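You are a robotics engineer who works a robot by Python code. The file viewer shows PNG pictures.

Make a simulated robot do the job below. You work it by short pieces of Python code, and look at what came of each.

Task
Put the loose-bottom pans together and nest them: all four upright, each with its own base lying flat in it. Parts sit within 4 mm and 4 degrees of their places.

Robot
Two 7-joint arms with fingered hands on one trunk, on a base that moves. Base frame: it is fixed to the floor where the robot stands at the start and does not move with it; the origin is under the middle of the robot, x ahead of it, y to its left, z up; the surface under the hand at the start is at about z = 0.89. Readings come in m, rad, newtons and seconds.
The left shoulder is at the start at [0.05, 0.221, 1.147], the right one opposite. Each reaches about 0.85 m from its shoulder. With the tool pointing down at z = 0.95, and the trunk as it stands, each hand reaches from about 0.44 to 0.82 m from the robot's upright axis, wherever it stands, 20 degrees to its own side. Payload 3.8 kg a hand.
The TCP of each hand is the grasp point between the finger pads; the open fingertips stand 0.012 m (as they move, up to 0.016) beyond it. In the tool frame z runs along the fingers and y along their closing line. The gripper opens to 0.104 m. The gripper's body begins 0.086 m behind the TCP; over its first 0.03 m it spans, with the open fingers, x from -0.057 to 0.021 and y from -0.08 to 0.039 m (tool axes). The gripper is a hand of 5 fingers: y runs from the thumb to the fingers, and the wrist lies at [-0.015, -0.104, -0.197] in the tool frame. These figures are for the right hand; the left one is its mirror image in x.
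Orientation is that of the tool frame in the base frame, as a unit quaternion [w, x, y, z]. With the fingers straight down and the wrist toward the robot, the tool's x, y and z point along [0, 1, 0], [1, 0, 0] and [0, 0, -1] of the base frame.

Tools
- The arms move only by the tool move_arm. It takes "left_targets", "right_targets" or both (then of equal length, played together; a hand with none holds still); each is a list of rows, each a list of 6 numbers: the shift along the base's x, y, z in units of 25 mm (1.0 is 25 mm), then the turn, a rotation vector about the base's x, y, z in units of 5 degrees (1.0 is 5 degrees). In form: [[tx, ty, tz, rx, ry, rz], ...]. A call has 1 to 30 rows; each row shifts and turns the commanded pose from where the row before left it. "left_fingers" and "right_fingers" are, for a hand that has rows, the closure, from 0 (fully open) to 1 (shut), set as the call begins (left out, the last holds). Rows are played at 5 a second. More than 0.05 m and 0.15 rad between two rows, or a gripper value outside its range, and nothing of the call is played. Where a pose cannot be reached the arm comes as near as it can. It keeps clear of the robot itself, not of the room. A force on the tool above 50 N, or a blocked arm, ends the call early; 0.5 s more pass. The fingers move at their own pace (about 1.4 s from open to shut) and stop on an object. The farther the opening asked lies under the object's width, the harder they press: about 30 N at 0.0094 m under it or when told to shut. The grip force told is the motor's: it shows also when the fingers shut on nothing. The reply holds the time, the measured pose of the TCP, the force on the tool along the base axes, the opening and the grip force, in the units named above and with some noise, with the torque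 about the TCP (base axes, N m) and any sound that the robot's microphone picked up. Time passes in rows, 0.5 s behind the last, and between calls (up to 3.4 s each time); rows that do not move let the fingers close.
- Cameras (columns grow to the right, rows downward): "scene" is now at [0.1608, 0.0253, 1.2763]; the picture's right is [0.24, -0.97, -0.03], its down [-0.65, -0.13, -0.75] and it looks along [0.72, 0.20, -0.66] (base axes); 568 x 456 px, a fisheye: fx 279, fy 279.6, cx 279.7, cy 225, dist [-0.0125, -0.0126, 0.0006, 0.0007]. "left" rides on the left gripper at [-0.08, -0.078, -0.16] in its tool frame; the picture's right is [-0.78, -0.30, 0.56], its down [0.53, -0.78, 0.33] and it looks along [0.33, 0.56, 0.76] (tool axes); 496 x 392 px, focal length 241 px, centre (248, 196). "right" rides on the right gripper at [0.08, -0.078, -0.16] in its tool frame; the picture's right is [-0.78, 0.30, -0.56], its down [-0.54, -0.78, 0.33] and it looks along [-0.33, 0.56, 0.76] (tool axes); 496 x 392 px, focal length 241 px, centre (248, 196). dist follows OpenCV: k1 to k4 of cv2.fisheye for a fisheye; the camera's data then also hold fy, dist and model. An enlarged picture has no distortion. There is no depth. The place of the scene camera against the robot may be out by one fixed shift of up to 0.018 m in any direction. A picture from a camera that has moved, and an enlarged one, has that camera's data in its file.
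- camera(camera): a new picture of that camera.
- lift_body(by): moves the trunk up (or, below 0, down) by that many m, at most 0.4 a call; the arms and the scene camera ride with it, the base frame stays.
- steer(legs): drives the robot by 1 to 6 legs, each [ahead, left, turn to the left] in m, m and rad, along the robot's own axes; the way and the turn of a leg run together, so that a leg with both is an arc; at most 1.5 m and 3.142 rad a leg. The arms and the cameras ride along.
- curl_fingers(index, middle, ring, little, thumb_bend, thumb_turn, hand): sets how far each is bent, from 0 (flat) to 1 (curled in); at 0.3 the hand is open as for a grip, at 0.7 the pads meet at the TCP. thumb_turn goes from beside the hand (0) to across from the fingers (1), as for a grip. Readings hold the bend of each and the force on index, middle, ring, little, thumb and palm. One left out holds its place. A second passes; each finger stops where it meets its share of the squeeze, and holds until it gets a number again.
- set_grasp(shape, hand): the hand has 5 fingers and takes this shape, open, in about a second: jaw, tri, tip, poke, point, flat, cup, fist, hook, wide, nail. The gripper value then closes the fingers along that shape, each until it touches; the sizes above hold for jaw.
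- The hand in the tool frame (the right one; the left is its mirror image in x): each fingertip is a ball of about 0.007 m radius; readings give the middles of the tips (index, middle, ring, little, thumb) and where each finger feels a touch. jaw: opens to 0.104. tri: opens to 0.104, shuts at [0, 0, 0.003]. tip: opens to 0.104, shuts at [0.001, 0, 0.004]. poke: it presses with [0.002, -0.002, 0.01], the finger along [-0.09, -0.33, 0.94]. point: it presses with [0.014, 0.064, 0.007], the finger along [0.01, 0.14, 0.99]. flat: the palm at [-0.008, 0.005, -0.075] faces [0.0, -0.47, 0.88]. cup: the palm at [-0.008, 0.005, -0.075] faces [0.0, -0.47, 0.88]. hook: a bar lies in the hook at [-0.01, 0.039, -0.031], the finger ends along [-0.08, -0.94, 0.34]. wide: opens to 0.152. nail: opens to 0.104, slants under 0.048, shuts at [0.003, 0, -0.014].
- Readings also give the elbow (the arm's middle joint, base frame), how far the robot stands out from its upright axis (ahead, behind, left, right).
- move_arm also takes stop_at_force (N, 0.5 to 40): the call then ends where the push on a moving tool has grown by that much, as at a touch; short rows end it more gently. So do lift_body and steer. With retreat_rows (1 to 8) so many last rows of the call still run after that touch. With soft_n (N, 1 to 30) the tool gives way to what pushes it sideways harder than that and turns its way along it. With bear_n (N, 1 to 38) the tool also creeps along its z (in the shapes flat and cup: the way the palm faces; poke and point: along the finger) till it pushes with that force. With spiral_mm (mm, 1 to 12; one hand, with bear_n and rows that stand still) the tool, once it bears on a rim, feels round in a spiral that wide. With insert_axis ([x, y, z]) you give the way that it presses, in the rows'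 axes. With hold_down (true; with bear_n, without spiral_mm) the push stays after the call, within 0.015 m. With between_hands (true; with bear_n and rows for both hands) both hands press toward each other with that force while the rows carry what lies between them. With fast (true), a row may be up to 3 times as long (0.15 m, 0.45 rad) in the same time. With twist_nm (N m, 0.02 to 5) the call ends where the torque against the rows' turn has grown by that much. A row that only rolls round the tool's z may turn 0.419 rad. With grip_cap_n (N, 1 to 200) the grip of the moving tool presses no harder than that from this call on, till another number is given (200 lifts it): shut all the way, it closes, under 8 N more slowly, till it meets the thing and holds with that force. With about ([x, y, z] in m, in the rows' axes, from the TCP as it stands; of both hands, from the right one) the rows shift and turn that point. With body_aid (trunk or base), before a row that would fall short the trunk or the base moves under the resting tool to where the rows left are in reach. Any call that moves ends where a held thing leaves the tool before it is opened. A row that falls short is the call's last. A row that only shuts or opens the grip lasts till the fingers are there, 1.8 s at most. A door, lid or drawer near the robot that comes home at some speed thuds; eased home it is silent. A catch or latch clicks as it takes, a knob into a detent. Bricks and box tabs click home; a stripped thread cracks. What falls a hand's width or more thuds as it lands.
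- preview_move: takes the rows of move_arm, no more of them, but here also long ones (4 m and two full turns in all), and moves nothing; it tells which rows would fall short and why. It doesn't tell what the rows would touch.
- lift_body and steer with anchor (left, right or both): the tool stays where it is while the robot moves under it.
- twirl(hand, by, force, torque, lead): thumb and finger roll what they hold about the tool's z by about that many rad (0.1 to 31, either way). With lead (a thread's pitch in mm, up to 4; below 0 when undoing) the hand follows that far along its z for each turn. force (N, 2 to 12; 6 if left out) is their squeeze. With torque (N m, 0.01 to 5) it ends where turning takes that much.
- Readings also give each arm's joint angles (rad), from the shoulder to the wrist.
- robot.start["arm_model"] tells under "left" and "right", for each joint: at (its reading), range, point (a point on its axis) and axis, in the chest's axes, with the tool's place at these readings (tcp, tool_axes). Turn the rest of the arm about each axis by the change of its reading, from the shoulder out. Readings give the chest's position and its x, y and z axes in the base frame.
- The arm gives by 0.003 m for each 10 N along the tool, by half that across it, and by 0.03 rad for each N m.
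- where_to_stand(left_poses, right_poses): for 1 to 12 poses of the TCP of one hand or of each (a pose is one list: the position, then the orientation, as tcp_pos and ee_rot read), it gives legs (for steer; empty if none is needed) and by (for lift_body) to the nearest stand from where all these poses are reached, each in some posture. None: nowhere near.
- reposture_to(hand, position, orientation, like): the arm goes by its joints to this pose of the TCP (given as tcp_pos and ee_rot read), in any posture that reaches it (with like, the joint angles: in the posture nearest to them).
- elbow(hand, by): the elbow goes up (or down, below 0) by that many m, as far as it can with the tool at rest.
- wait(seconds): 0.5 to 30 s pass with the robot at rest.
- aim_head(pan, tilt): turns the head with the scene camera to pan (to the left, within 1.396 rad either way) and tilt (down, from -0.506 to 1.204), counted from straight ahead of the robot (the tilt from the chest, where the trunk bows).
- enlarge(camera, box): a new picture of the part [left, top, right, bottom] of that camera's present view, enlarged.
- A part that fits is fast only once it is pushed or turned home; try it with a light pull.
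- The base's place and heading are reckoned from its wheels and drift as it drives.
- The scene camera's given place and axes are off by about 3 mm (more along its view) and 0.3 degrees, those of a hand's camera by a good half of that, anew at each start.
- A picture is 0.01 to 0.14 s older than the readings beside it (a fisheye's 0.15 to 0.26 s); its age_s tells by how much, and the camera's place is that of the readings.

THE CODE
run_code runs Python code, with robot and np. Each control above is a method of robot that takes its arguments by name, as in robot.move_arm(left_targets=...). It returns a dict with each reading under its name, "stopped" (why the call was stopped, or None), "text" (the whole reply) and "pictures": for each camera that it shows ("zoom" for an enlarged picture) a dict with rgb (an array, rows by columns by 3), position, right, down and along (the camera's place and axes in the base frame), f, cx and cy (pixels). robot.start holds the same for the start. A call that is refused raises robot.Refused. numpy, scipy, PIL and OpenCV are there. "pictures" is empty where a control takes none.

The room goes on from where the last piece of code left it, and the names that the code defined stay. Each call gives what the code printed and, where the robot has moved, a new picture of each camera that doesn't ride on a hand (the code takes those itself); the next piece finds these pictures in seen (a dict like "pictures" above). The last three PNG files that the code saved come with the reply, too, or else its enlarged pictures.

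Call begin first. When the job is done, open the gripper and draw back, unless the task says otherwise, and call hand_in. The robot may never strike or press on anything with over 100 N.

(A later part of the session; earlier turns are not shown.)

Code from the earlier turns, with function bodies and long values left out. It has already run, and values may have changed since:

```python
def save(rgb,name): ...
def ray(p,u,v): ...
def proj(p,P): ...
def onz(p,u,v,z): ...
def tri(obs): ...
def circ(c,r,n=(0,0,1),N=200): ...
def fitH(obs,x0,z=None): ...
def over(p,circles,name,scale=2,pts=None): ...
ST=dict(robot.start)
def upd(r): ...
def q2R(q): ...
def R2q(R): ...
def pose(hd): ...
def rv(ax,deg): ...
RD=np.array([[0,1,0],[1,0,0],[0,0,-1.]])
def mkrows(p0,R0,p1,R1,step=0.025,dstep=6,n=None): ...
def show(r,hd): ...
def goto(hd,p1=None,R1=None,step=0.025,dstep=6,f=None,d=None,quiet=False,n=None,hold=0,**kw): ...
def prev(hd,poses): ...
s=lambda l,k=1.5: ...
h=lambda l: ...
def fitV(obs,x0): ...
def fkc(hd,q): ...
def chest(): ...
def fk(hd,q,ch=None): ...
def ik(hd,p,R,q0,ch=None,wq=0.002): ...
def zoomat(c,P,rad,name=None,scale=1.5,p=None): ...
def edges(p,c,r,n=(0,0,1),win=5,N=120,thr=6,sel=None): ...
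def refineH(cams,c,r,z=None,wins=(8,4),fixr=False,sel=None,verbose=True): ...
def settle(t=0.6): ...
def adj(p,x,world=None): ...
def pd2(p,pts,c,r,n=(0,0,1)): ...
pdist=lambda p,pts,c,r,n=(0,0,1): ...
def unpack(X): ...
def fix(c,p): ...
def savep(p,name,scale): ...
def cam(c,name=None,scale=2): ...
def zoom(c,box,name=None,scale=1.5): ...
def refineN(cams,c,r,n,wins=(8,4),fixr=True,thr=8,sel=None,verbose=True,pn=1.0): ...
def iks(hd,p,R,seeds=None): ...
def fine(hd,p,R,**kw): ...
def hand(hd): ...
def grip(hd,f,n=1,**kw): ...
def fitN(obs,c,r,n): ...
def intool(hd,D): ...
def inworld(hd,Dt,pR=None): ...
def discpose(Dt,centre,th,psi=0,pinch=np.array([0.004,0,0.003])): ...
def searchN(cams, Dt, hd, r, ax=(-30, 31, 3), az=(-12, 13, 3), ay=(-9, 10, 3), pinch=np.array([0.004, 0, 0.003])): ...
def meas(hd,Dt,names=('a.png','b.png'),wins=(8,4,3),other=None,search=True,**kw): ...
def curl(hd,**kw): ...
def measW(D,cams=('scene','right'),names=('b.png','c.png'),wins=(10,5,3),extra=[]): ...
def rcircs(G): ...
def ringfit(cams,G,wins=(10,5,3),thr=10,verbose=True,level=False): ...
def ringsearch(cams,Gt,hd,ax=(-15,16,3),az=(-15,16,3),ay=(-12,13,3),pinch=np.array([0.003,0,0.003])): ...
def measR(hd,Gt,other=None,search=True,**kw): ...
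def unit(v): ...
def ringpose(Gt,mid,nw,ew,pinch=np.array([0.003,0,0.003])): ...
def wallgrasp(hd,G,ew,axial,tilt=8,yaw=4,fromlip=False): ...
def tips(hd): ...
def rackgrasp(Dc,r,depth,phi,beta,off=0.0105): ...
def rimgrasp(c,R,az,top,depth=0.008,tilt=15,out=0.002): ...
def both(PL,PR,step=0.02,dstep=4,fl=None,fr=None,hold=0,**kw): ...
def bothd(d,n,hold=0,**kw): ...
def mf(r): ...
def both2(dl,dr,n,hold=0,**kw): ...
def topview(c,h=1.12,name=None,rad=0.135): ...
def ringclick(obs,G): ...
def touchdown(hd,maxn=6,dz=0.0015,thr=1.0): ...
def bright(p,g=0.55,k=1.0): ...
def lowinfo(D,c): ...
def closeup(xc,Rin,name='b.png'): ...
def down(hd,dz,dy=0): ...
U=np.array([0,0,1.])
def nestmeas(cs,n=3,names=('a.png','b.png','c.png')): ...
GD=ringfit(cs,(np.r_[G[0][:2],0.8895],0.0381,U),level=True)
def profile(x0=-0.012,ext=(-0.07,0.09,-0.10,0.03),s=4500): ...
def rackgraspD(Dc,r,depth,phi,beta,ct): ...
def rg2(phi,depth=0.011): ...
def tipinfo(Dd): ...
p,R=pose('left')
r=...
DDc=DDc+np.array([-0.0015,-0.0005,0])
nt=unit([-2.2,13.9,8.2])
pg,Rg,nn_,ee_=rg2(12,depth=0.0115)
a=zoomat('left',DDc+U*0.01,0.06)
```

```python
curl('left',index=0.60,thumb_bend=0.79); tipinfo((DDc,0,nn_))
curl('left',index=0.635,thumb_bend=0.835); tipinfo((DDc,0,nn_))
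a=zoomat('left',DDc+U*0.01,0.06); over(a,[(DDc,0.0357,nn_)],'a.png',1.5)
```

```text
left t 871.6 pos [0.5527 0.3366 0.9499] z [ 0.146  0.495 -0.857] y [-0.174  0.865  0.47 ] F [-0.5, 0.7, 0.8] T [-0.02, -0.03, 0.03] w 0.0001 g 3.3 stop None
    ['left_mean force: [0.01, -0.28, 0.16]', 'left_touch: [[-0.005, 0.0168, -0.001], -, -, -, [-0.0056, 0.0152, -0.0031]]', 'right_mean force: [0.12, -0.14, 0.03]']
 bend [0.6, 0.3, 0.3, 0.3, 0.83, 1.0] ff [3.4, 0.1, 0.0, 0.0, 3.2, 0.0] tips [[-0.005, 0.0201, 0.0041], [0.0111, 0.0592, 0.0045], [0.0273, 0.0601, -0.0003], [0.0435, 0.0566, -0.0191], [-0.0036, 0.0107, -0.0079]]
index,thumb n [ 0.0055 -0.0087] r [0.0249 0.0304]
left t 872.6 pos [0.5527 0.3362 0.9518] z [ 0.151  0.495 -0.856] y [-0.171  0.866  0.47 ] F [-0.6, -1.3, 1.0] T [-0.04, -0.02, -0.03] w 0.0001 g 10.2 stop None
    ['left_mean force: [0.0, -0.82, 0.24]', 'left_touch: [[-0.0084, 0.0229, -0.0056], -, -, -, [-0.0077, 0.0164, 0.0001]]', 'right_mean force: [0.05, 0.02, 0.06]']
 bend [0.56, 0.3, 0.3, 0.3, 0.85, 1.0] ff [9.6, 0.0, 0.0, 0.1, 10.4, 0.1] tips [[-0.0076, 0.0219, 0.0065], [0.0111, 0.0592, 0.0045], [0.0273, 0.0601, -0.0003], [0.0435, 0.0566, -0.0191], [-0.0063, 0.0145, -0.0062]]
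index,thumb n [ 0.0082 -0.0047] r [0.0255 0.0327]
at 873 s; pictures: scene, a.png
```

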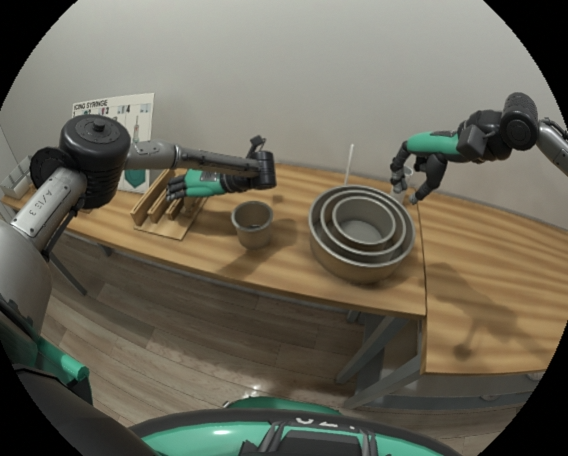

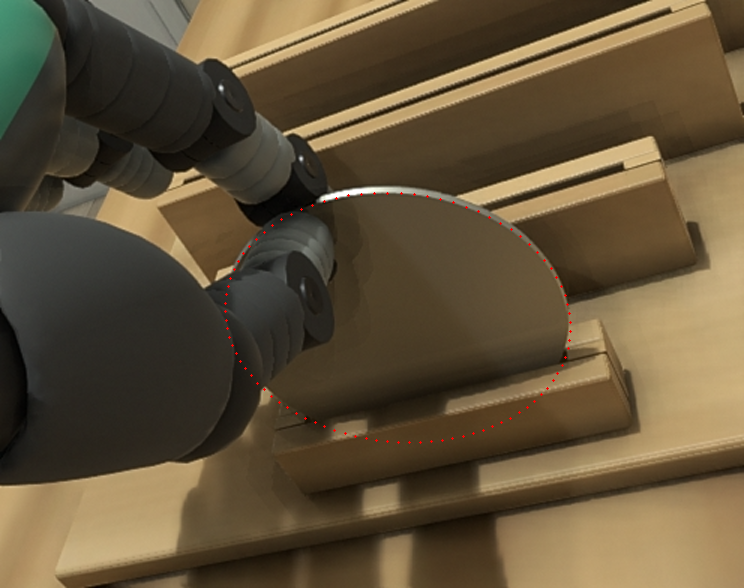

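```python
curl('left',index=0.585,thumb_bend=0.72)
pg,Rg,nn_,ee_=rg2(12,depth=0.0150)
fine('left',pg,Rg,step=0.002); print(pg); tipinfo((DDc,0,nn_))
curl('left',index=0.60,thumb_bend=0.775); tipinfo((DDc,0,nn_))
curl('left',index=0.635,thumb_bend=0.815); tipinfo((DDc,0,nn_))
a=zoomat('left',DDc+U*0.01,0.06); over(a,[(DDc,0.0357,nn_)],'a.png',1.5)
```

```text
left t 873.6 pos [0.5518 0.3374 0.9501] z [ 0.146  0.495 -0.857] y [-0.172  0.865  0.471] F [0.1, 0.1, -0.3] T [0.0, 0.0, 0.02] w 0.0142 g 0.0 stop None
    ['left_mean force: [0.11, -0.22, 0.56]', 'right_mean force: [-0.03, -0.15, -0.32]']
 bend [0.58, 0.3, 0.3, 0.3, 0.74, 1.0] ff [0.0, 0.0, 0.1, 0.1, 0.1, 0.0] tips [[-0.0063, 0.0225, 0.0041], [0.0111, 0.0592, 0.0045], [0.0273, 0.0601, -0.0003], [0.0435, 0.0566, -0.0191], [-0.0008, -0.006, 0.0036]]
left t 876.1 pos [0.5556 0.3395 0.9474] z [ 0.141  0.499 -0.855] y [-0.161  0.864  0.478] F [-0.3, 0.7, 0.3] T [-0.03, 0.0, 0.02] w 0.0124 g 0.0 stop None
    ["left joints allow a turn about the tool's z of: [2.443, -0.873]"]
[0.5541 0.3384 0.9463]
index,thumb n [ 0.0107 -0.0141] r [0.0231 0.0116]
left t 877.5 pos [0.5556 0.3395 0.9474] z [ 0.141  0.499 -0.855] y [-0.161  0.864  0.478] F [0.1, -0.6, -0.2] T [-0.01, -0.01, -0.02] w 0.0017 g 0.3 stop None
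    ['left_mean force: [0.09, -0.02, -0.13]', 'right_mean force: [-0.07, -0.02, -0.19]']
 bend [0.6, 0.3, 0.3, 0.3, 0.8, 1.0] ff [0.0, 0.1, 0.0, 0.1, 0.2, 0.0] tips [[-0.006, 0.0198, 0.0037], [0.0111, 0.0592, 0.0045], [0.0273, 0.0601, -0.0003], [0.0435, 0.0566, -0.0191], [-0.0032, 0.0054, -0.002]]
index,thumb n [ 0.0082 -0.0073] r [0.0221 0.0196]
left t 878.6 pos [0.5558 0.3391 0.9473] z [ 0.143  0.497 -0.856] y [-0.161  0.865  0.476] F [0.8, -1.1, 0.7] T [-0.09, 0.02, -0.05] w 0.0001 g 11.0 stop None
    ['left_mean force: [-0.04, -0.72, -0.25]', 'left_touch: [[-0.0067, 0.0224, -0.013], -, -, -, [-0.0065, 0.012, -0.0003]]', 'right_mean force: [0.13, 0.25, -0.09]']
 bend [0.6, 0.3, 0.3, 0.3, 0.79, 1.0] ff [10.5, 0.0, 0.0, 0.0, 11.3, 0.0] tips [[-0.0063, 0.0194, 0.0044], [0.0111, 0.0592, 0.0045], [0.0273, 0.0601, -0.0003], [0.0435, 0.0566, -0.0191], [-0.0041, 0.0094, -0.0062]]
index,thumb n [ 0.0079 -0.0063] r [0.0212 0.0251]
at 879 s; pictures: scene, a.png
```

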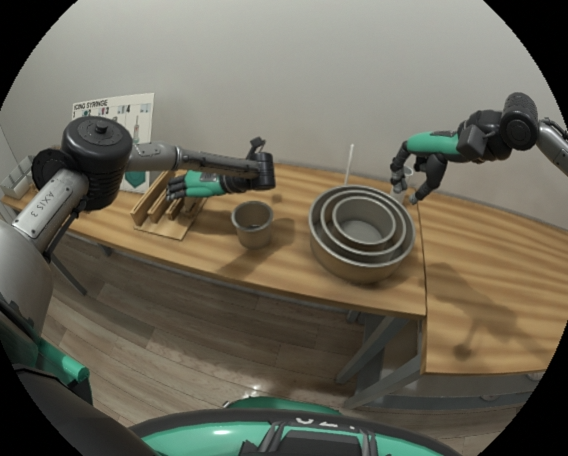

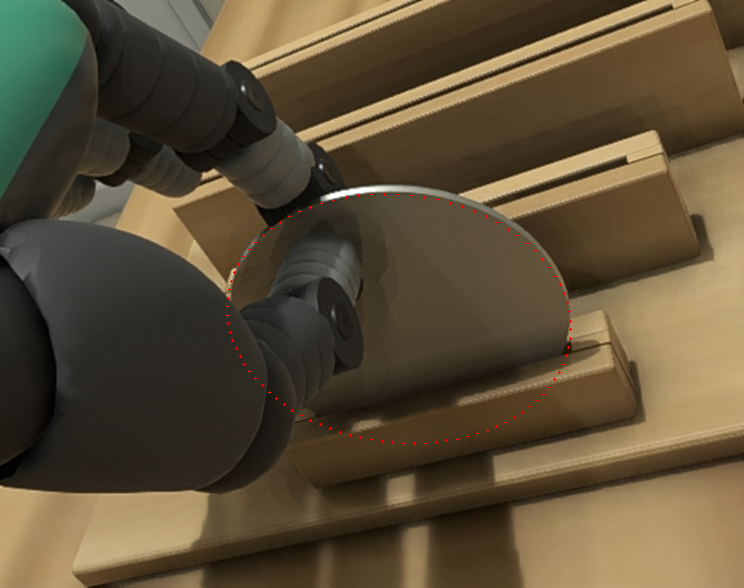

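```python
p,R=pose('left')
goto('left',p+U*0.012,R,step=0.003,hold=2); hand('left')
goto('left',p+U*0.05,R,step=0.006,hold=2); hand('left')
a=zoomat('left',DDc+U*0.055,0.06); p2,R2=pose('left'); over(a,[(DDc+p2-p,0.0357,nn_)],'a.png',1.5)
Dt=intool('left',(DDc+p2-p,0.0357,nn_)); print(Dt)
```

```text
left t 880.1 pos [0.5548 0.3398 0.9599] z [ 0.143  0.495 -0.857] y [-0.161  0.866  0.474] F [0.3, -1.9, -0.3] T [-0.14, 0.04, -0.04] w 0.0001 g 12.3 stop None
    ['left_mean force: [-0.06, -2.51, -0.72]', 'left_touch: [[-0.0064, 0.0236, -0.0127], -, -, -, [-0.006, 0.0127, 0.0009]]', 'right_mean force: [-0.09, 0.18, -0.02]', "left joints allow a turn about the tool's z of: [2.443, -0.698]"]
 bend [0.6, 0.3, 0.3, 0.3, 0.8, 1.0] ff [11.5, 0.1, 0.0, 0.0, 13.1, 0.0] tips [[-0.0054, 0.0204, 0.0052], [0.0111, 0.0592, 0.0045], [0.0273, 0.0601, -0.0003], [0.0435, 0.0566, -0.0191], [-0.0045, 0.0116, -0.0054]]
left t 882.0 pos [0.5569 0.3398 0.9971] z [ 0.143  0.499 -0.855] y [-0.161  0.864  0.478] F [0.1, 0.4, -0.7] T [0.0, 0.02, 0.0] w 0.0001 g 11.0 stop None
    ['left_mean force: [0.04, -0.26, -0.19]', 'left_touch: [[-0.0061, 0.0166, 0.0028], -, -, -, [-0.006, 0.0165, -0.0036]]', 'right_mean force: [0.11, -0.07, -0.31]', "left joints allow a turn about the tool's z of: [5.061, -0.698]"]
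 bend [0.59, 0.3, 0.3, 0.3, 0.81, 1.0] ff [10.7, 0.1, 0.0, 0.0, 10.3, 0.0] tips [[-0.0054, 0.0204, 0.0052], [0.0111, 0.0592, 0.0045], [0.0273, 0.0601, -0.0003], [0.0435, 0.0566, -0.0191], [-0.0041, 0.0122, -0.0068]]
(array([-0.0032,  0.0021,  0.0187]), 0.0357, array([-0.1291,  0.8523,  0.5069]))
at 882 s; pictures: scene, a.png
```

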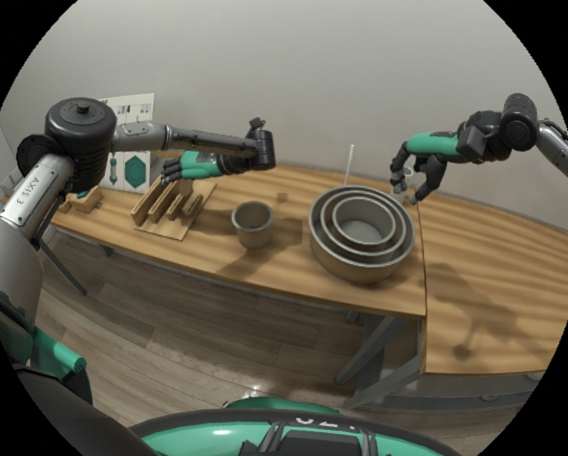

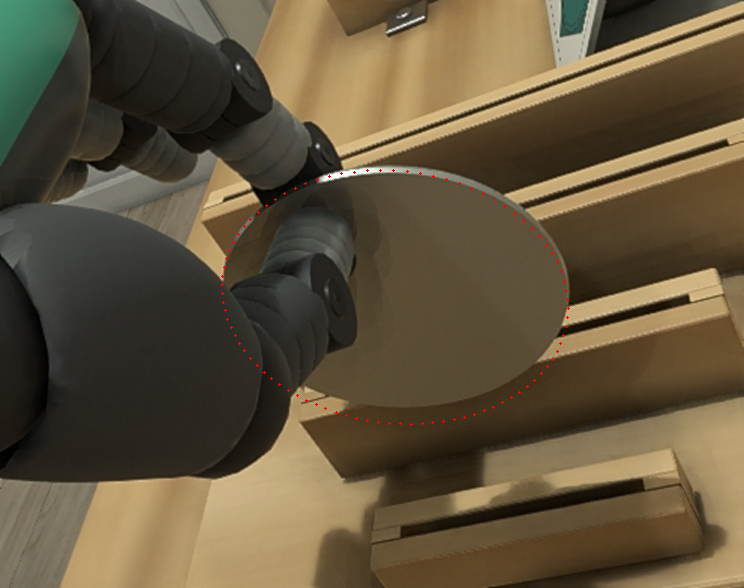

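```python
p,R=pose('left'); goto('left',p+U*0.06,R,quiet=True)
pinD=np.array([-0.005,0.016,0.0])
xd=np.r_[GD[0][:2],0.9645,0.0453]
p1,R1=discpose(Dt,np.r_[xd[:2],1.03],55,psi=0,pinch=pinD); prev('left',[(p1,R1)])
goto('left',p1,R1); print(ST['left_joint angles']); hand('left')
goto('right',np.array([0.46,-0.08,1.10]),rv('z',42)@RD,quiet=True)
Dt,D,cs=meas('left',Dt,other='right',search=True,pinch=pinD)
```

```text
2 every row is in reach
left fingertips at the last pose, as now bent (base frame): [[0.501, 0.19, 1.045], [0.479, 0.226, 1.043], [0.463, 0.225, 1.047], [0.447, 0.221, 1.067], [0.5, 0.182, 1.057]]
left t 885.2 pos [0.4968 0.1707 1.053 ] z [-0.013 -0.075 -0.997] y [-0.146  0.987 -0.072] F [0.4, -0.6, -0.6] T [-0.02, 0.0, 0.0] w 0.0001 g 11.3 stop None
    ['left_touch: [[-0.006, 0.0161, 0.0033], -, -, -, [-0.006, 0.0175, -0.0031]]', "left joints allow a turn about the tool's z of: [5.236, -0.524]"]
[1.833, 0.449, -1.953, 1.466, 1.571, -1.838, 2.655]
 bend [0.59, 0.3, 0.3, 0.3, 0.81, 1.0] ff [10.9, 0.0, 0.1, 0.1, 10.4, 0.1] tips [[-0.0054, 0.0204, 0.0052], [0.0111, 0.0592, 0.0045], [0.0273, 0.0601, -0.0003], [0.0435, 0.0566, -0.0191], [-0.0039, 0.013, -0.0066]]
[(831, -9, 0, 0), (824, -9, 0, -3), (815, -9, -3, -3)]
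[0.4995 0.1771 1.0315 0.0357] [ 0.009   0.8588 -0.5122] n [76, 107, 104] inl 0.71
tool [-0.004   0.0067  0.0193] [-0.1452  0.8831  0.4462] tilt 59.2
at 887 s; pictures: scene, a.png, b.png, c.png
```

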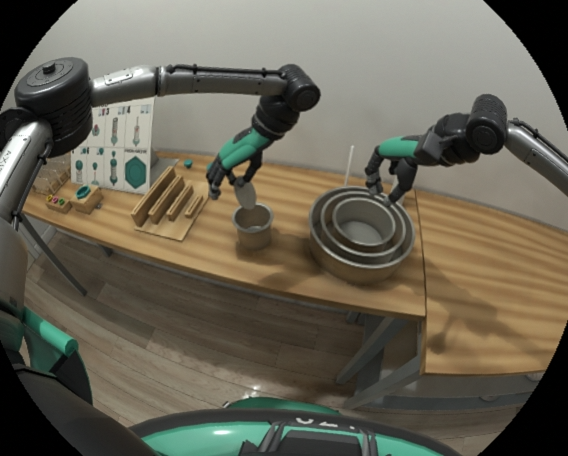

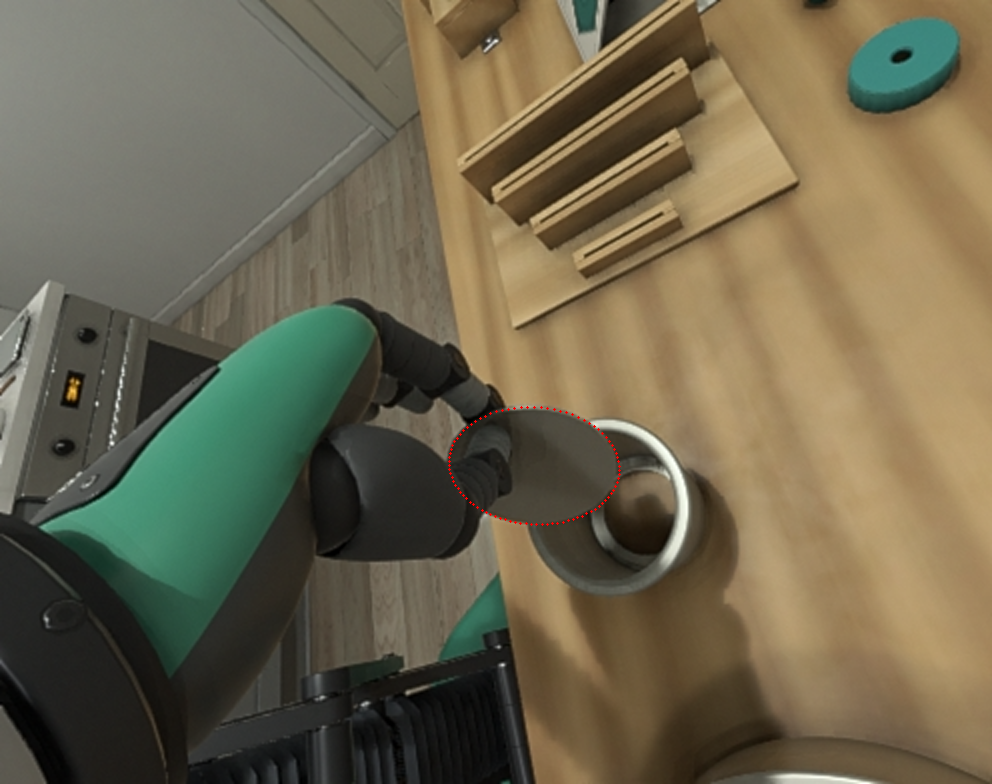

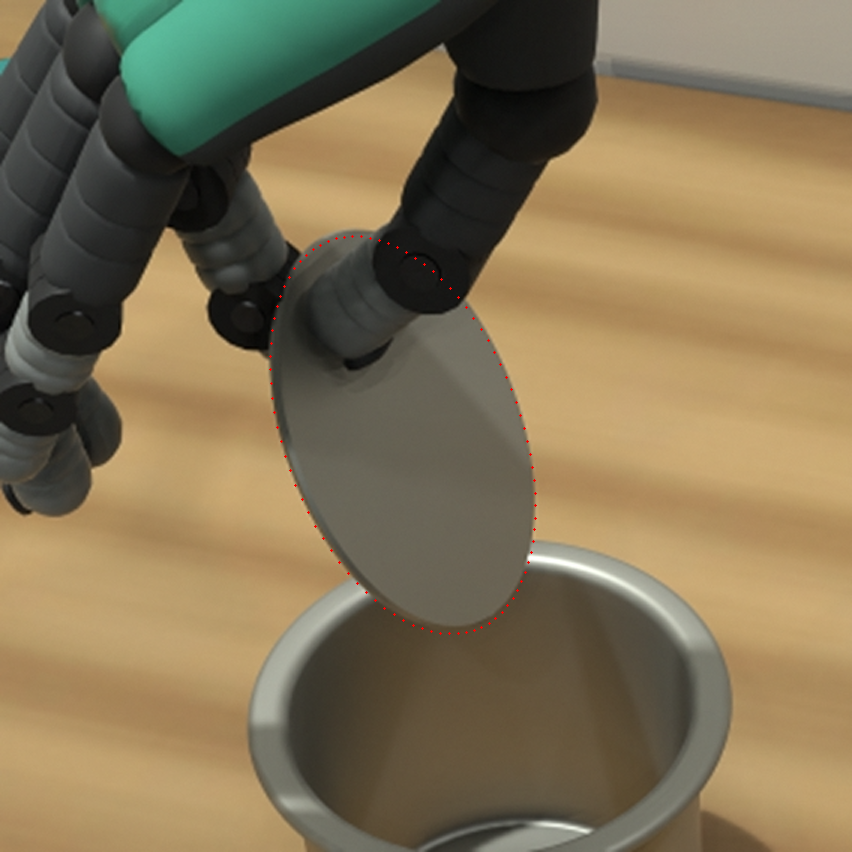

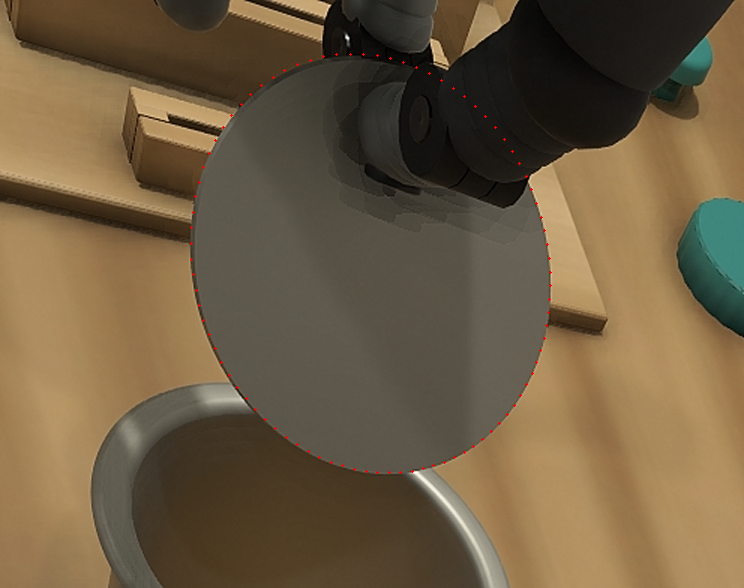

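```python
b=cs[1]; p,R=pose('left')
def hit(b,uv,x0):
    u,v=np.array(uv)/1.5-0.5; d=b['along']+b['right']*(u-b['cx'])/b['f']+b['down']*(v-b['cy'])/b['f']
    o=R.T@(b['position']-p); d=R.T@d; return o+d*(x0-o[0])/d[0]
for nm,uv in [('DIP',(246,315)),('PIP',(190,192))]: print(nm,[hit(b,uv,x) for x in (0.002,-0.002)])
T=p+np.array(ST['left_fingertips'])@R.T; over(b,[D],'a.png',1.5,pts=np.r_[T,p+np.array([[0.001,0.0285,-0.0095],[0.001,0.036,-0.034]])@R.T])
def ringdist(P,c):
    rho=np.hypot(P[:,0]-c[0],P[:,1]-c[1]); z=P[:,2]
    dw=np.hypot(np.maximum(abs(rho-0.0387)-0.0006,0),np.maximum(z-0.962,0)); db=np.hypot(rho-0.0417,z-0.9621)-0.0036
    return np.minimum(dw,db)
def seg(a,b,n=15): return np.linspace(a,b,n)/1000
chains={'idx':[(seg([-5.5,20.4,5.2],[-6,28.5,-9.5]),.0068),(seg([-6,28.5,-9.5],[-7,36,-34]),.007),(seg([-7,36,-34],[-7,36,-34]),.0078),(seg([-7,36,-34],[-9,30,-80]),.008)],
 'mid':[(seg([11,59,4.5],[11,63,-12]),.007),(seg([11,63,-12],[11,61,-39]),.0075)],
 'thumb':[(seg([-4,12,-6.5],[-4,-5,-20]),.008),(seg([-4,-5,-20],[-4,-24,-47]),.009)],
 'thumb_open':[(seg([-1,-6,3],[-1,-19,-16]),.008),(seg([-1,-19,-16],[-3,-27,-47]),.009)]}
def plan(th,off=None,Dt_=None,c=None,lift=0):
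    t=np.radians(th); c=xd if c is None else c
    off=0.012*np.sin(t) if off is None else off
    cen=np.array([c[0],c[1]-off,0.891+0.0357*np.sin(t)+0.00125*np.cos(t)+lift])
    return discpose(Dt_ or Dt,cen,th,pinch=pinD)
for th in (50,52,54,56,58):
    p1,R1=plan(th); t=np.radians(th)
    print(th,'lowrad %.4f'%(0.0357*np.cos(t)+0.012*np.sin(t)),{k:round(1000*min((ringdist(p1+S@R1.T,xd)-r).min() for S,r in v),1) for k,v in chains.items()})
```

```text
DIP [array([ 0.002 ,  0.0282, -0.0122]), array([-0.002 ,  0.0296, -0.0092])]
PIP [array([ 0.002 ,  0.0323, -0.037 ]), array([-0.002 ,  0.0336, -0.0342])]
50 lowrad 0.0321 {'idx': np.float64(-1.5), 'mid': np.float64(1.7), 'thumb': np.float64(14.5), 'thumb_open': np.float64(2.9)}
52 lowrad 0.0314 {'idx': np.float64(0.8), 'mid': np.float64(1.3), 'thumb': np.float64(12.8), 'thumb_open': np.float64(1.1)}
54 lowrad 0.0307 {'idx': np.float64(3.4), 'mid': np.float64(0.9), 'thumb': np.float64(11.1), 'thumb_open': np.float64(-0.6)}
56 lowrad 0.0299 {'idx': np.float64(6.0), 'mid': np.float64(0.1), 'thumb': np.float64(9.4), 'thumb_open': np.float64(-2.3)}
58 lowrad 0.0291 {'idx': np.float64(8.6), 'mid': np.float64(-1.5), 'thumb': np.float64(7.8), 'thumb_open': np.float64(-4.0)}
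at 887 s; pictures: a.png
```

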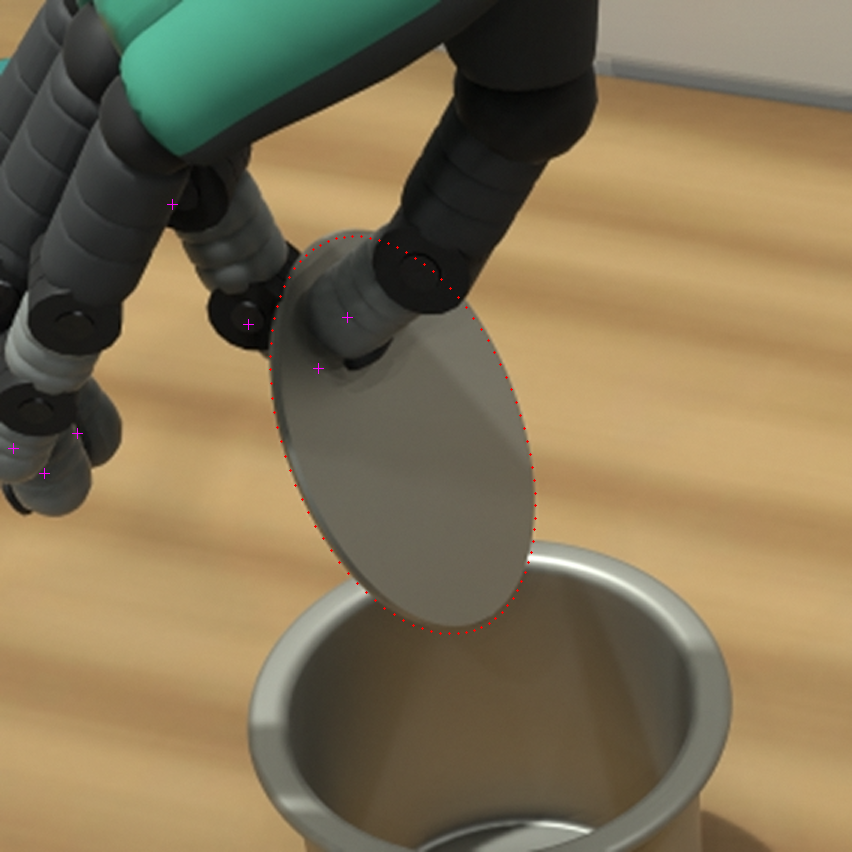

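```python
TH=51
p1,R1=plan(TH,off=0.004,lift=0.085); fine('left',p1,R1)
cs=[zoomat('left',xd[:3],0.07),zoomat('scene',xd[:3]-U*0.02,0.07),zoomat('right',xd[:3]-U*0.02,0.07)]
x2=refineH(cs,xd[:3],0.0453,fixr=True,wins=(6,4,3)); xd[:2]=x2[:2]
Dt,D,_=meas('left',Dt,other='right',search=False,names=None); print(D[0][:2]-xd[:2])
p1,R1=plan(TH,off=0.004,lift=0.08); fine('left',p1,R1)
p1,R1=plan(TH,off=0.004,lift=0.045); goto('left',p1,R1,step=0.004,hold=2,stop_at_force=4)
curl('left',middle=0.22)
Dt2,D,cs=meas('left',Dt,other='right',search=False); x2=refineH(cs,xd[:3],0.0453,fixr=True,wins=(6,4,3)); print(D[0][:2]-x2[:2])
```

```text
left t 888.8 pos [0.4983 0.1607 1.0262] z [-0.026 -0.219 -0.975] y [-0.149  0.966 -0.213] F [-0.7, 0.1, -0.2] T [-0.03, -0.01, 0.05] w 0.0001 g 10.9 stop None
    ['left_touch: [[-0.0062, 0.0163, 0.0024], -, -, -, [-0.0053, 0.017, -0.0035]]', "left joints allow a turn about the tool's z of: [2.094, -0.698]"]
[0.5011 0.1689 0.9642 0.0453] n [75, 99, 68] inl 0.75
[0.5012 0.1655 1.0047 0.0357] [-0.0168  0.7829 -0.6219] n [88, 108, 104] inl 0.59
tool [-0.0048  0.0088  0.0199] [-0.1289  0.891   0.4354] tilt 51.5
[ 0.0002 -0.0034]
left t 891.4 pos [0.4983 0.1599 1.0191] z [-0.038 -0.227 -0.973] y [-0.123  0.967 -0.221] F [1.0, 0.3, -0.4] T [-0.02, -0.03, 0.0] w 0.0001 g 10.5 stop None
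    ['left_touch: [[-0.0052, 0.0158, 0.0027], -, -, -, [-0.0058, 0.017, -0.0027]]', "left joints allow a turn about the tool's z of: [2.094, -0.698]"]
left t 894.3 pos [0.4977 0.1609 0.9864] z [-0.038 -0.227 -0.973] y [-0.123  0.967 -0.221] F [-0.4, -0.2, 0.1] T [0.01, 0.01, 0.02] w 0.0001 g 10.8 stop None
    ['left_mean force: [0.01, -0.19, -0.83]', 'left_touch: [[-0.0062, 0.0166, 0.0025], -, -, -, [-0.0063, 0.0168, -0.0027]]', 'right_mean force: [0.15, -0.04, 0.25]', "left joints allow a turn about the tool's z of: [2.094, -0.698]"]
left t 895.3 pos [0.4978 0.1608 0.9865] z [-0.038 -0.227 -0.973] y [-0.123  0.967 -0.221] F [0.5, 0.9, 0.0] T [-0.01, 0.0, 0.01] w 0.0001 g 10.0 stop None
    ['left_mean force: [0.05, 0.06, -0.24]', 'left_touch: [[-0.0058, 0.0148, 0.0031], -, -, -, [-0.0059, 0.0152, -0.0032]]', 'right_mean force: [0.04, 0.16, 0.12]']
 bend [0.6, 0.22, 0.3, 0.3, 0.8, 1.0] ff [9.8, 0.1, 0.1, 0.1, 9.6, 0.0] tips [[-0.0057, 0.0195, 0.0049], [0.0112, 0.073, 0.0006], [0.0273, 0.0601, -0.0003], [0.0435, 0.0566, -0.0191], [-0.005, 0.0109, -0.0063]]
[0.5013 0.1629 0.9675 0.0357] [ 0.0124  0.7744 -0.6326] n [69, 94, 80] inl 0.53
tool [-0.005   0.0058  0.0179] [-0.1395  0.8875  0.4391] tilt 50.8
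[0.5002 0.1689 0.9647 0.0453] n [81, 112, 89] inl 0.59
[ 0.0011 -0.006 ]
at 896 s; pictures: scene, a.png, b.png, c.png
```

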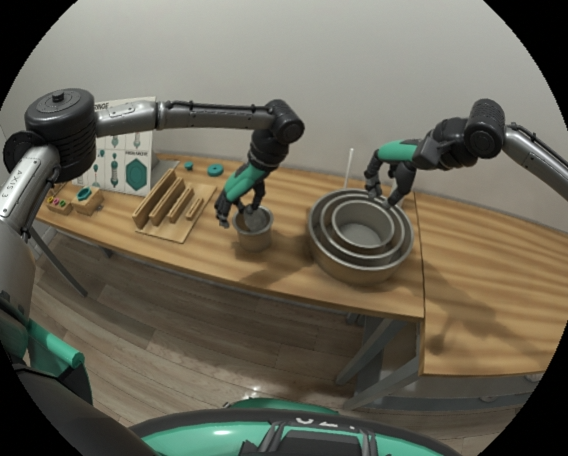

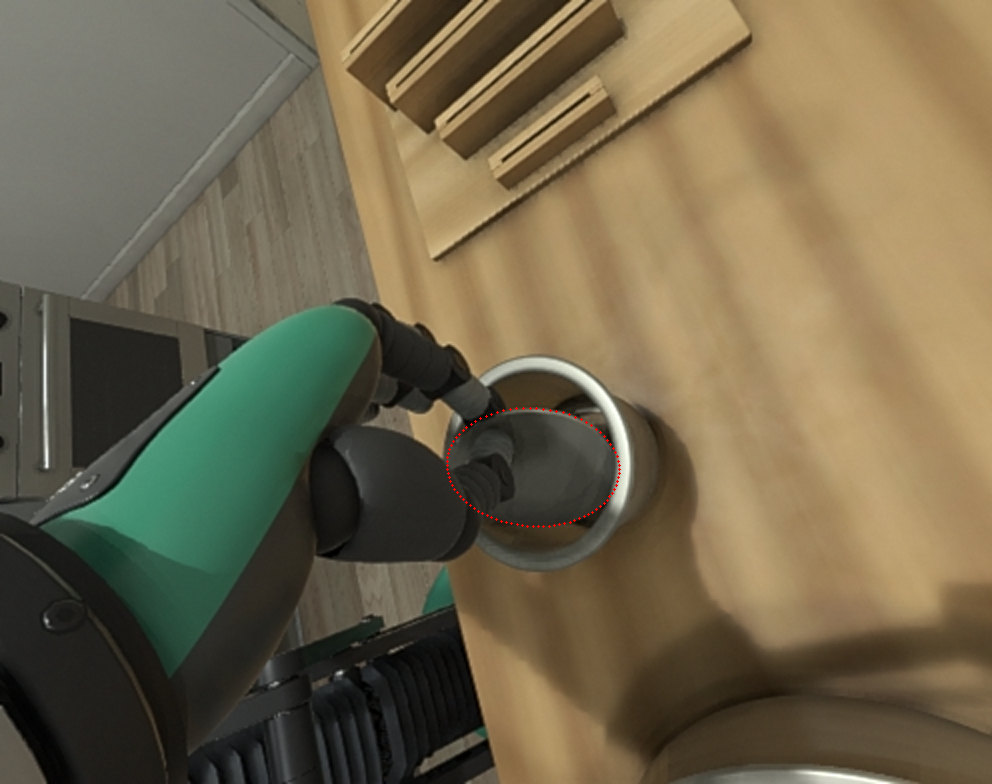

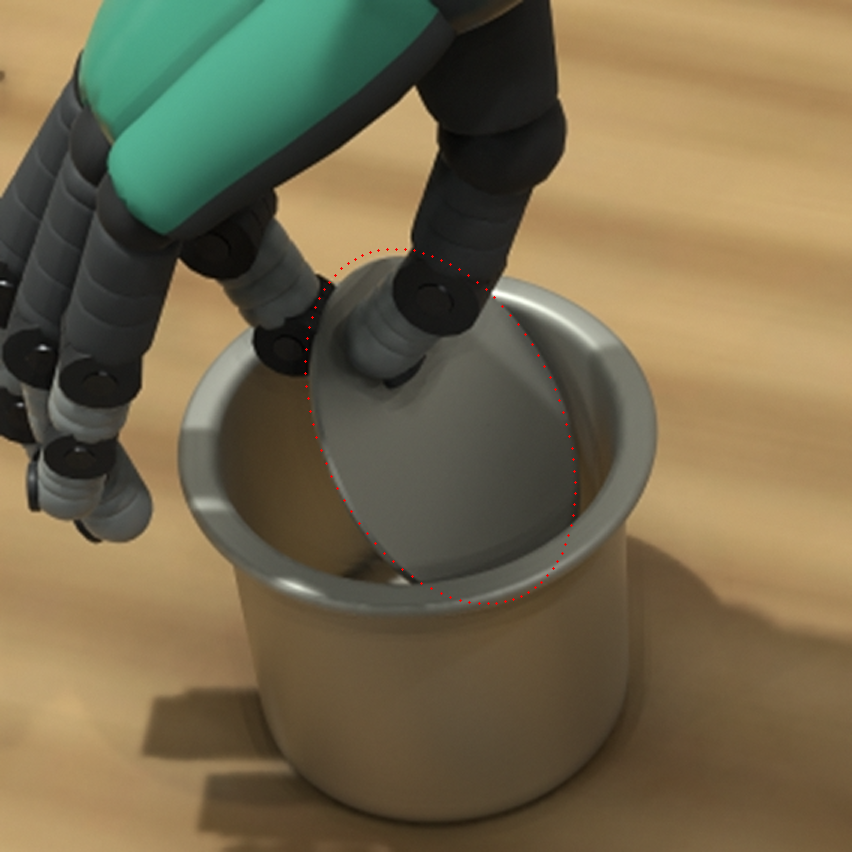

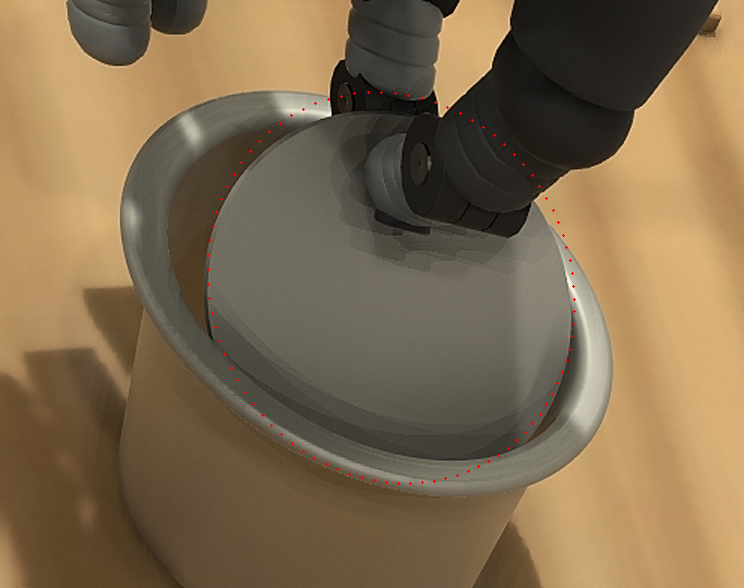

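```python
def mv(hd,d,n=1,hold=3,**kw):
    r=upd(robot.move_arm(**{hd+'_targets':[list(map(float,np.r_[np.array(d)/n/0.025,0,0,0]))]*n+[[0.]*6]*hold},**kw))
    print(pose(hd)[0],r.get(hd+'_mean force'),r.get(hd+'_touch'),ST[hd+'_finger forces'],r['stopped']); return r
Dt=(np.array([-0.0046,0.0072,0.0195]),0.0357,unit([-0.138,0.887,0.44]))
mv('left',[-0.0005,-0.001,-0.015],5)
mv('left',[0,-0.0015,-0.012],4)
mv('left',[0,-0.002,-0.008],4)
def look():
    D=inworld('left',Dt); global xd
    cs=[zoomat('left',xd[:3]-U*0.02,0.06),zoomat('scene',xd[:3]-U*0.02,0.07),zoomat('right',xd[:3]-U*0.02,0.06)]
    xd=refineH(cs,xd[:3],0.0453,fixr=True,wins=(8,4,3)); lowinfo(D,xd)
    for cc,nm in zip(cs,['a.png','b.png','c.png']): over(cc,[D,(xd[:3],xd[3]),(np.r_[xd[:2],0.891],0.0269)],nm,1.5)
    return D,cs
D,cs=look()
```

```text
[0.4999 0.1594 0.9715] [-0.11, 0.01, -0.07] [[-0.0055, 0.0148, 0.0021], None, None, None, [-0.0058, 0.0146, -0.0032]] [9.8, 0.0, 0.0, 0.0, 9.6, 0.0] None
[0.4977 0.1576 0.9604] [-0.02, 0.2, -0.59] [[-0.0059, 0.0154, 0.003], None, None, None, [-0.0057, 0.0149, -0.0038]] [9.9, 0.1, 0.0, 0.0, 9.7, 0.0] None
[0.4981 0.1537 0.9523] [-0.13, 0.97, -0.23] [[-0.0063, 0.015, 0.0038], None, None, None, [-0.0059, 0.016, -0.0027]] [9.8, 0.1, 0.0, 0.1, 9.6, 0.0] None
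[0.4996 0.1651 0.9657 0.0453] n [76, 80, 74] inl 0.61
   tilt 50.7 lowrad 0.0310 lowz 0.9038 off [ 0.0014 -0.0083]
at 901 s; pictures: scene, a.png, b.png, c.png
```

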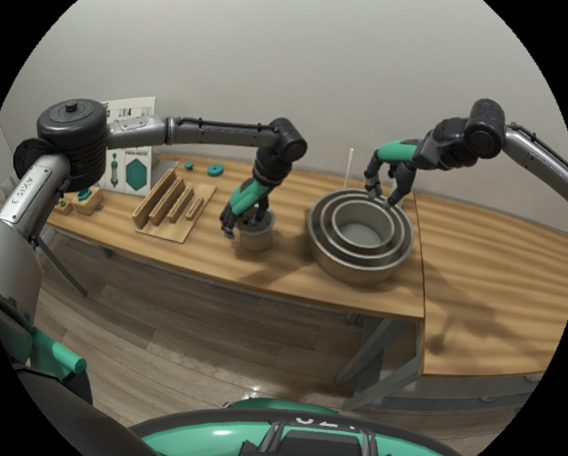

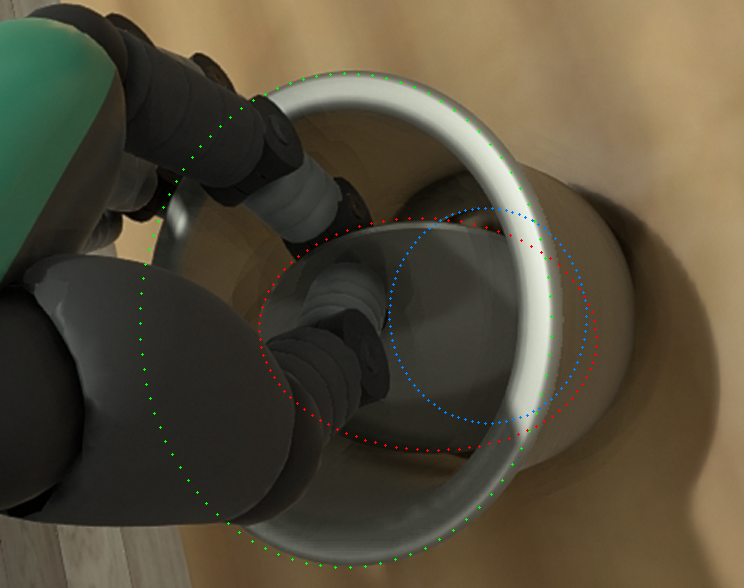

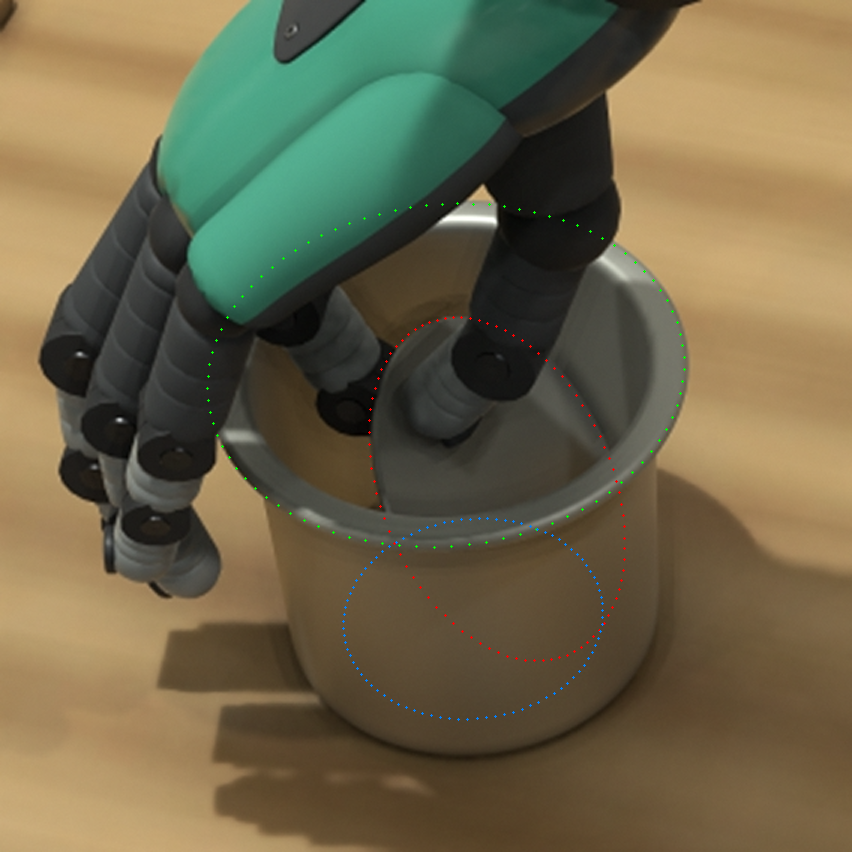

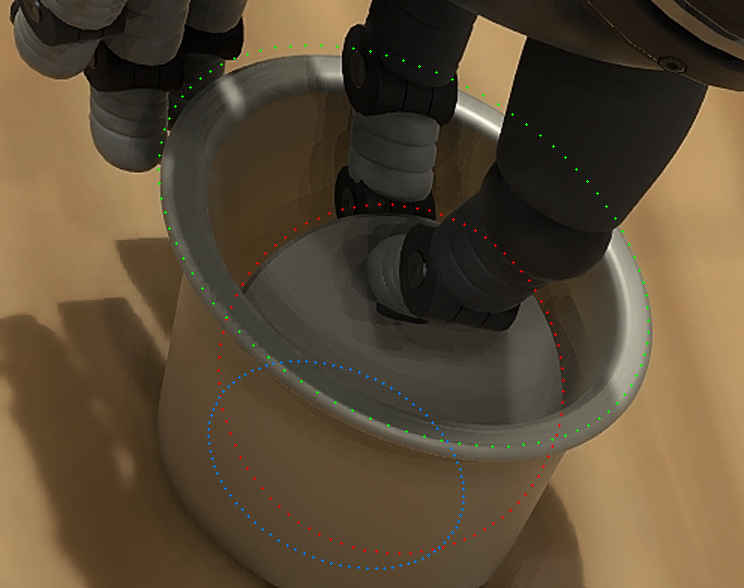

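```python
mv('left',[0,0,-0.005],2,hold=4)
for i in range(6):
    r=mv('left',[0,-0.0002,-0.0017],1,hold=4)
    if r['left_mean force'][2]>0.8: break
D,cs=look()
```

```text
[0.4986 0.1549 0.9462] [0.12, -0.11, -0.16] [[-0.0056, 0.0151, 0.0033], None, None, None, [-0.0055, 0.0155, -0.0029]] [9.9, 0.0, 0.0, 0.1, 9.5, 0.1] None
[0.4985 0.1551 0.9456] [-0.07, -0.43, 0.39] [[-0.0061, 0.0143, 0.0028], None, None, None, [-0.0053, 0.015, -0.0025]] [10.6, 0.0, 0.0, 0.0, 9.7, 0.1] None
[0.4974 0.1545 0.9441] [0.34, -0.25, 0.68] [[-0.0062, 0.0156, 0.0034], None, None, None, [-0.0061, 0.0151, -0.0038]] [10.8, 0.0, 0.0, 0.1, 9.7, 0.0] None
[0.4968 0.1545 0.9431] [-0.25, -0.24, 1.49] [[-0.0056, 0.0153, 0.0027], None, None, None, [-0.0064, 0.0156, -0.0028]] [11.3, 0.1, 0.0, 0.0, 9.5, 0.1] None
[0.4996 0.1661 0.9657 0.0453] n [70, 72, 72] inl 0.54
   tilt 50.8 lowrad 0.0310 lowz 0.8946 off [ 0.0001 -0.0085]
at 905 s; pictures: scene, a.png, b.png, c.png
```

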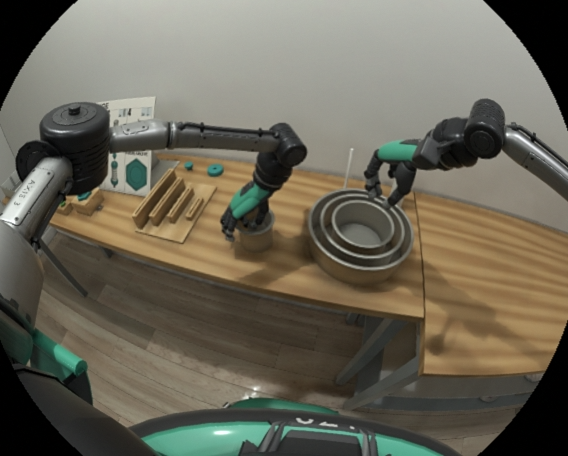

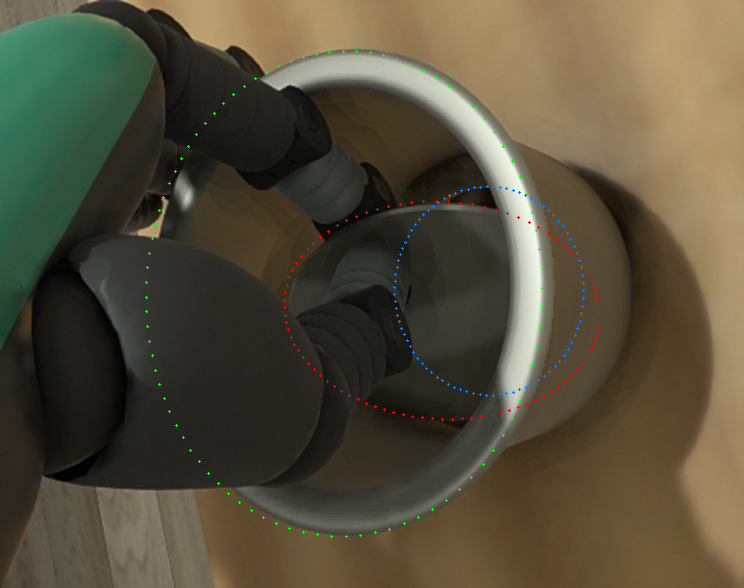

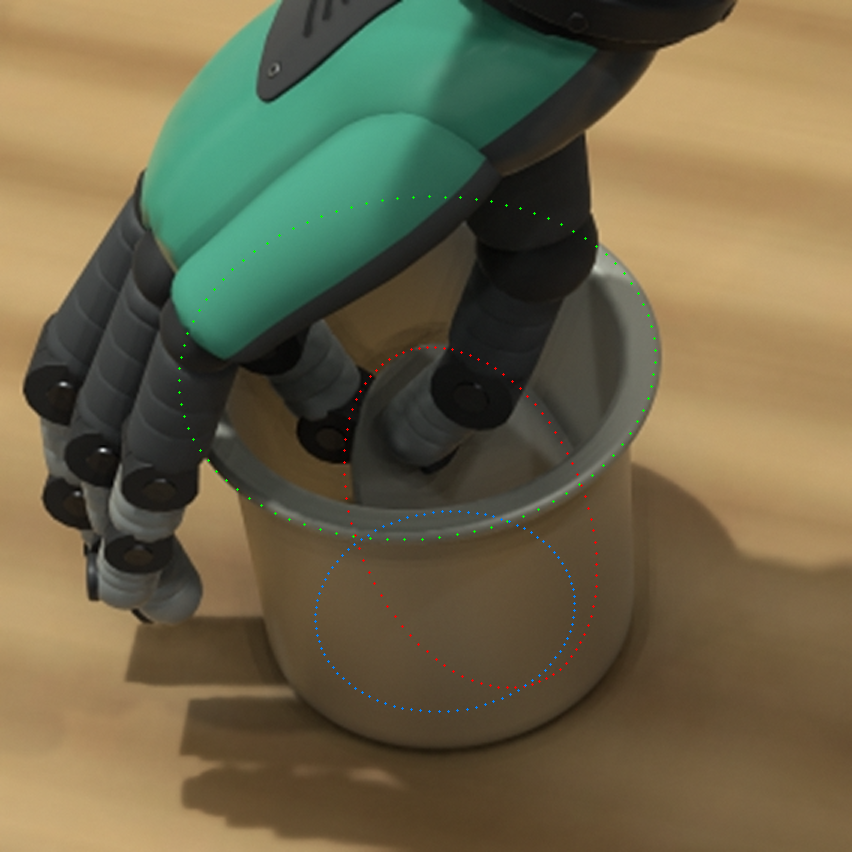

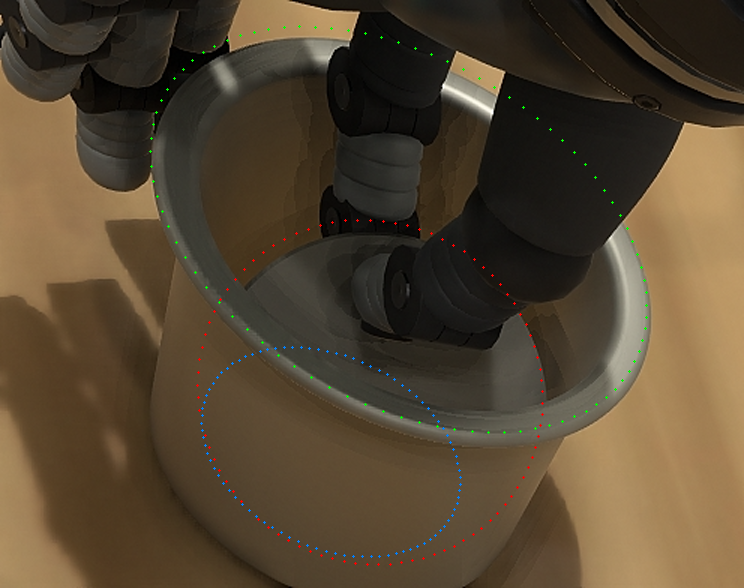

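```python
p,R=pose('left'); D=inworld('left',Dt)
r=upd(robot.move_arm(left_targets=[[0,0,0.02,0.2,0,0]]*2+[[0]*6]*4,about=list(map(float,D[0]-p)))); show(r,'left'); hand('left')
lowinfo(inworld('left',Dt),xd)
for i in range(7):
    r=mv('left',[0,-0.0003,-0.0012],1,hold=4); lowinfo(inworld('left',Dt),xd)
    if r['left_mean force'][2]>0.7: break
D,cs=look()
```

```text
left t 906.8 pos [0.4965 0.1544 0.9428] z [-0.034 -0.195 -0.98 ] y [-0.122  0.974 -0.19 ] F [-0.3, -0.3, -0.3] T [0.0, 0.0, -0.01] w 0.0001 g 9.6 stop None
    ['left_mean force: [0.03, 0.13, -0.18]', 'left_touch: [[-0.0059, 0.0152, 0.003], -, -, -, [-0.0064, 0.0147, -0.0034]]', 'right_mean force: [-0.18, -0.07, 0.14]', "left joints allow a turn about the tool's z of: [2.094, -0.698]"]
 bend [0.6, 0.22, 0.3, 0.3, 0.8, 1.0] ff [9.9, 0.1, 0.0, 0.0, 9.7, 0.0] tips [[-0.0057, 0.0195, 0.0049], [0.0112, 0.073, 0.0006], [0.0273, 0.0601, -0.0003], [0.0435, 0.0566, -0.0191], [-0.0052, 0.0112, -0.0063]]
   tilt 52.6 lowrad 0.0296 lowz 0.8937 off [-0.0001 -0.0079]
[0.4974 0.1543 0.9406] [-0.2, -0.18, 0.35] [[-0.0057, 0.0143, 0.0032], None, None, None, [-0.0054, 0.0149, -0.0032]] [10.8, 0.1, 0.0, 0.0, 10.1, 0.0] None
   tilt 52.6 lowrad 0.0297 lowz 0.8915 off [ 0.0008 -0.008 ]
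[0.4978 0.1537 0.9391] [-0.13, 0.89, 1.44] [[-0.0061, 0.015, 0.0024], None, None, None, [-0.0059, 0.0148, -0.0014]] [10.4, 0.0, 0.0, 0.1, 10.5, 0.1] None
   tilt 52.6 lowrad 0.0304 lowz 0.8900 off [ 0.0012 -0.0086]
[0.499  0.1646 0.966  0.0453] n [65, 72, 88] inl 0.6
   tilt 52.6 lowrad 0.0289 lowz 0.8900 off [ 0.0018 -0.0072]
at 909 s; pictures: scene, a.png, b.png, c.png
```

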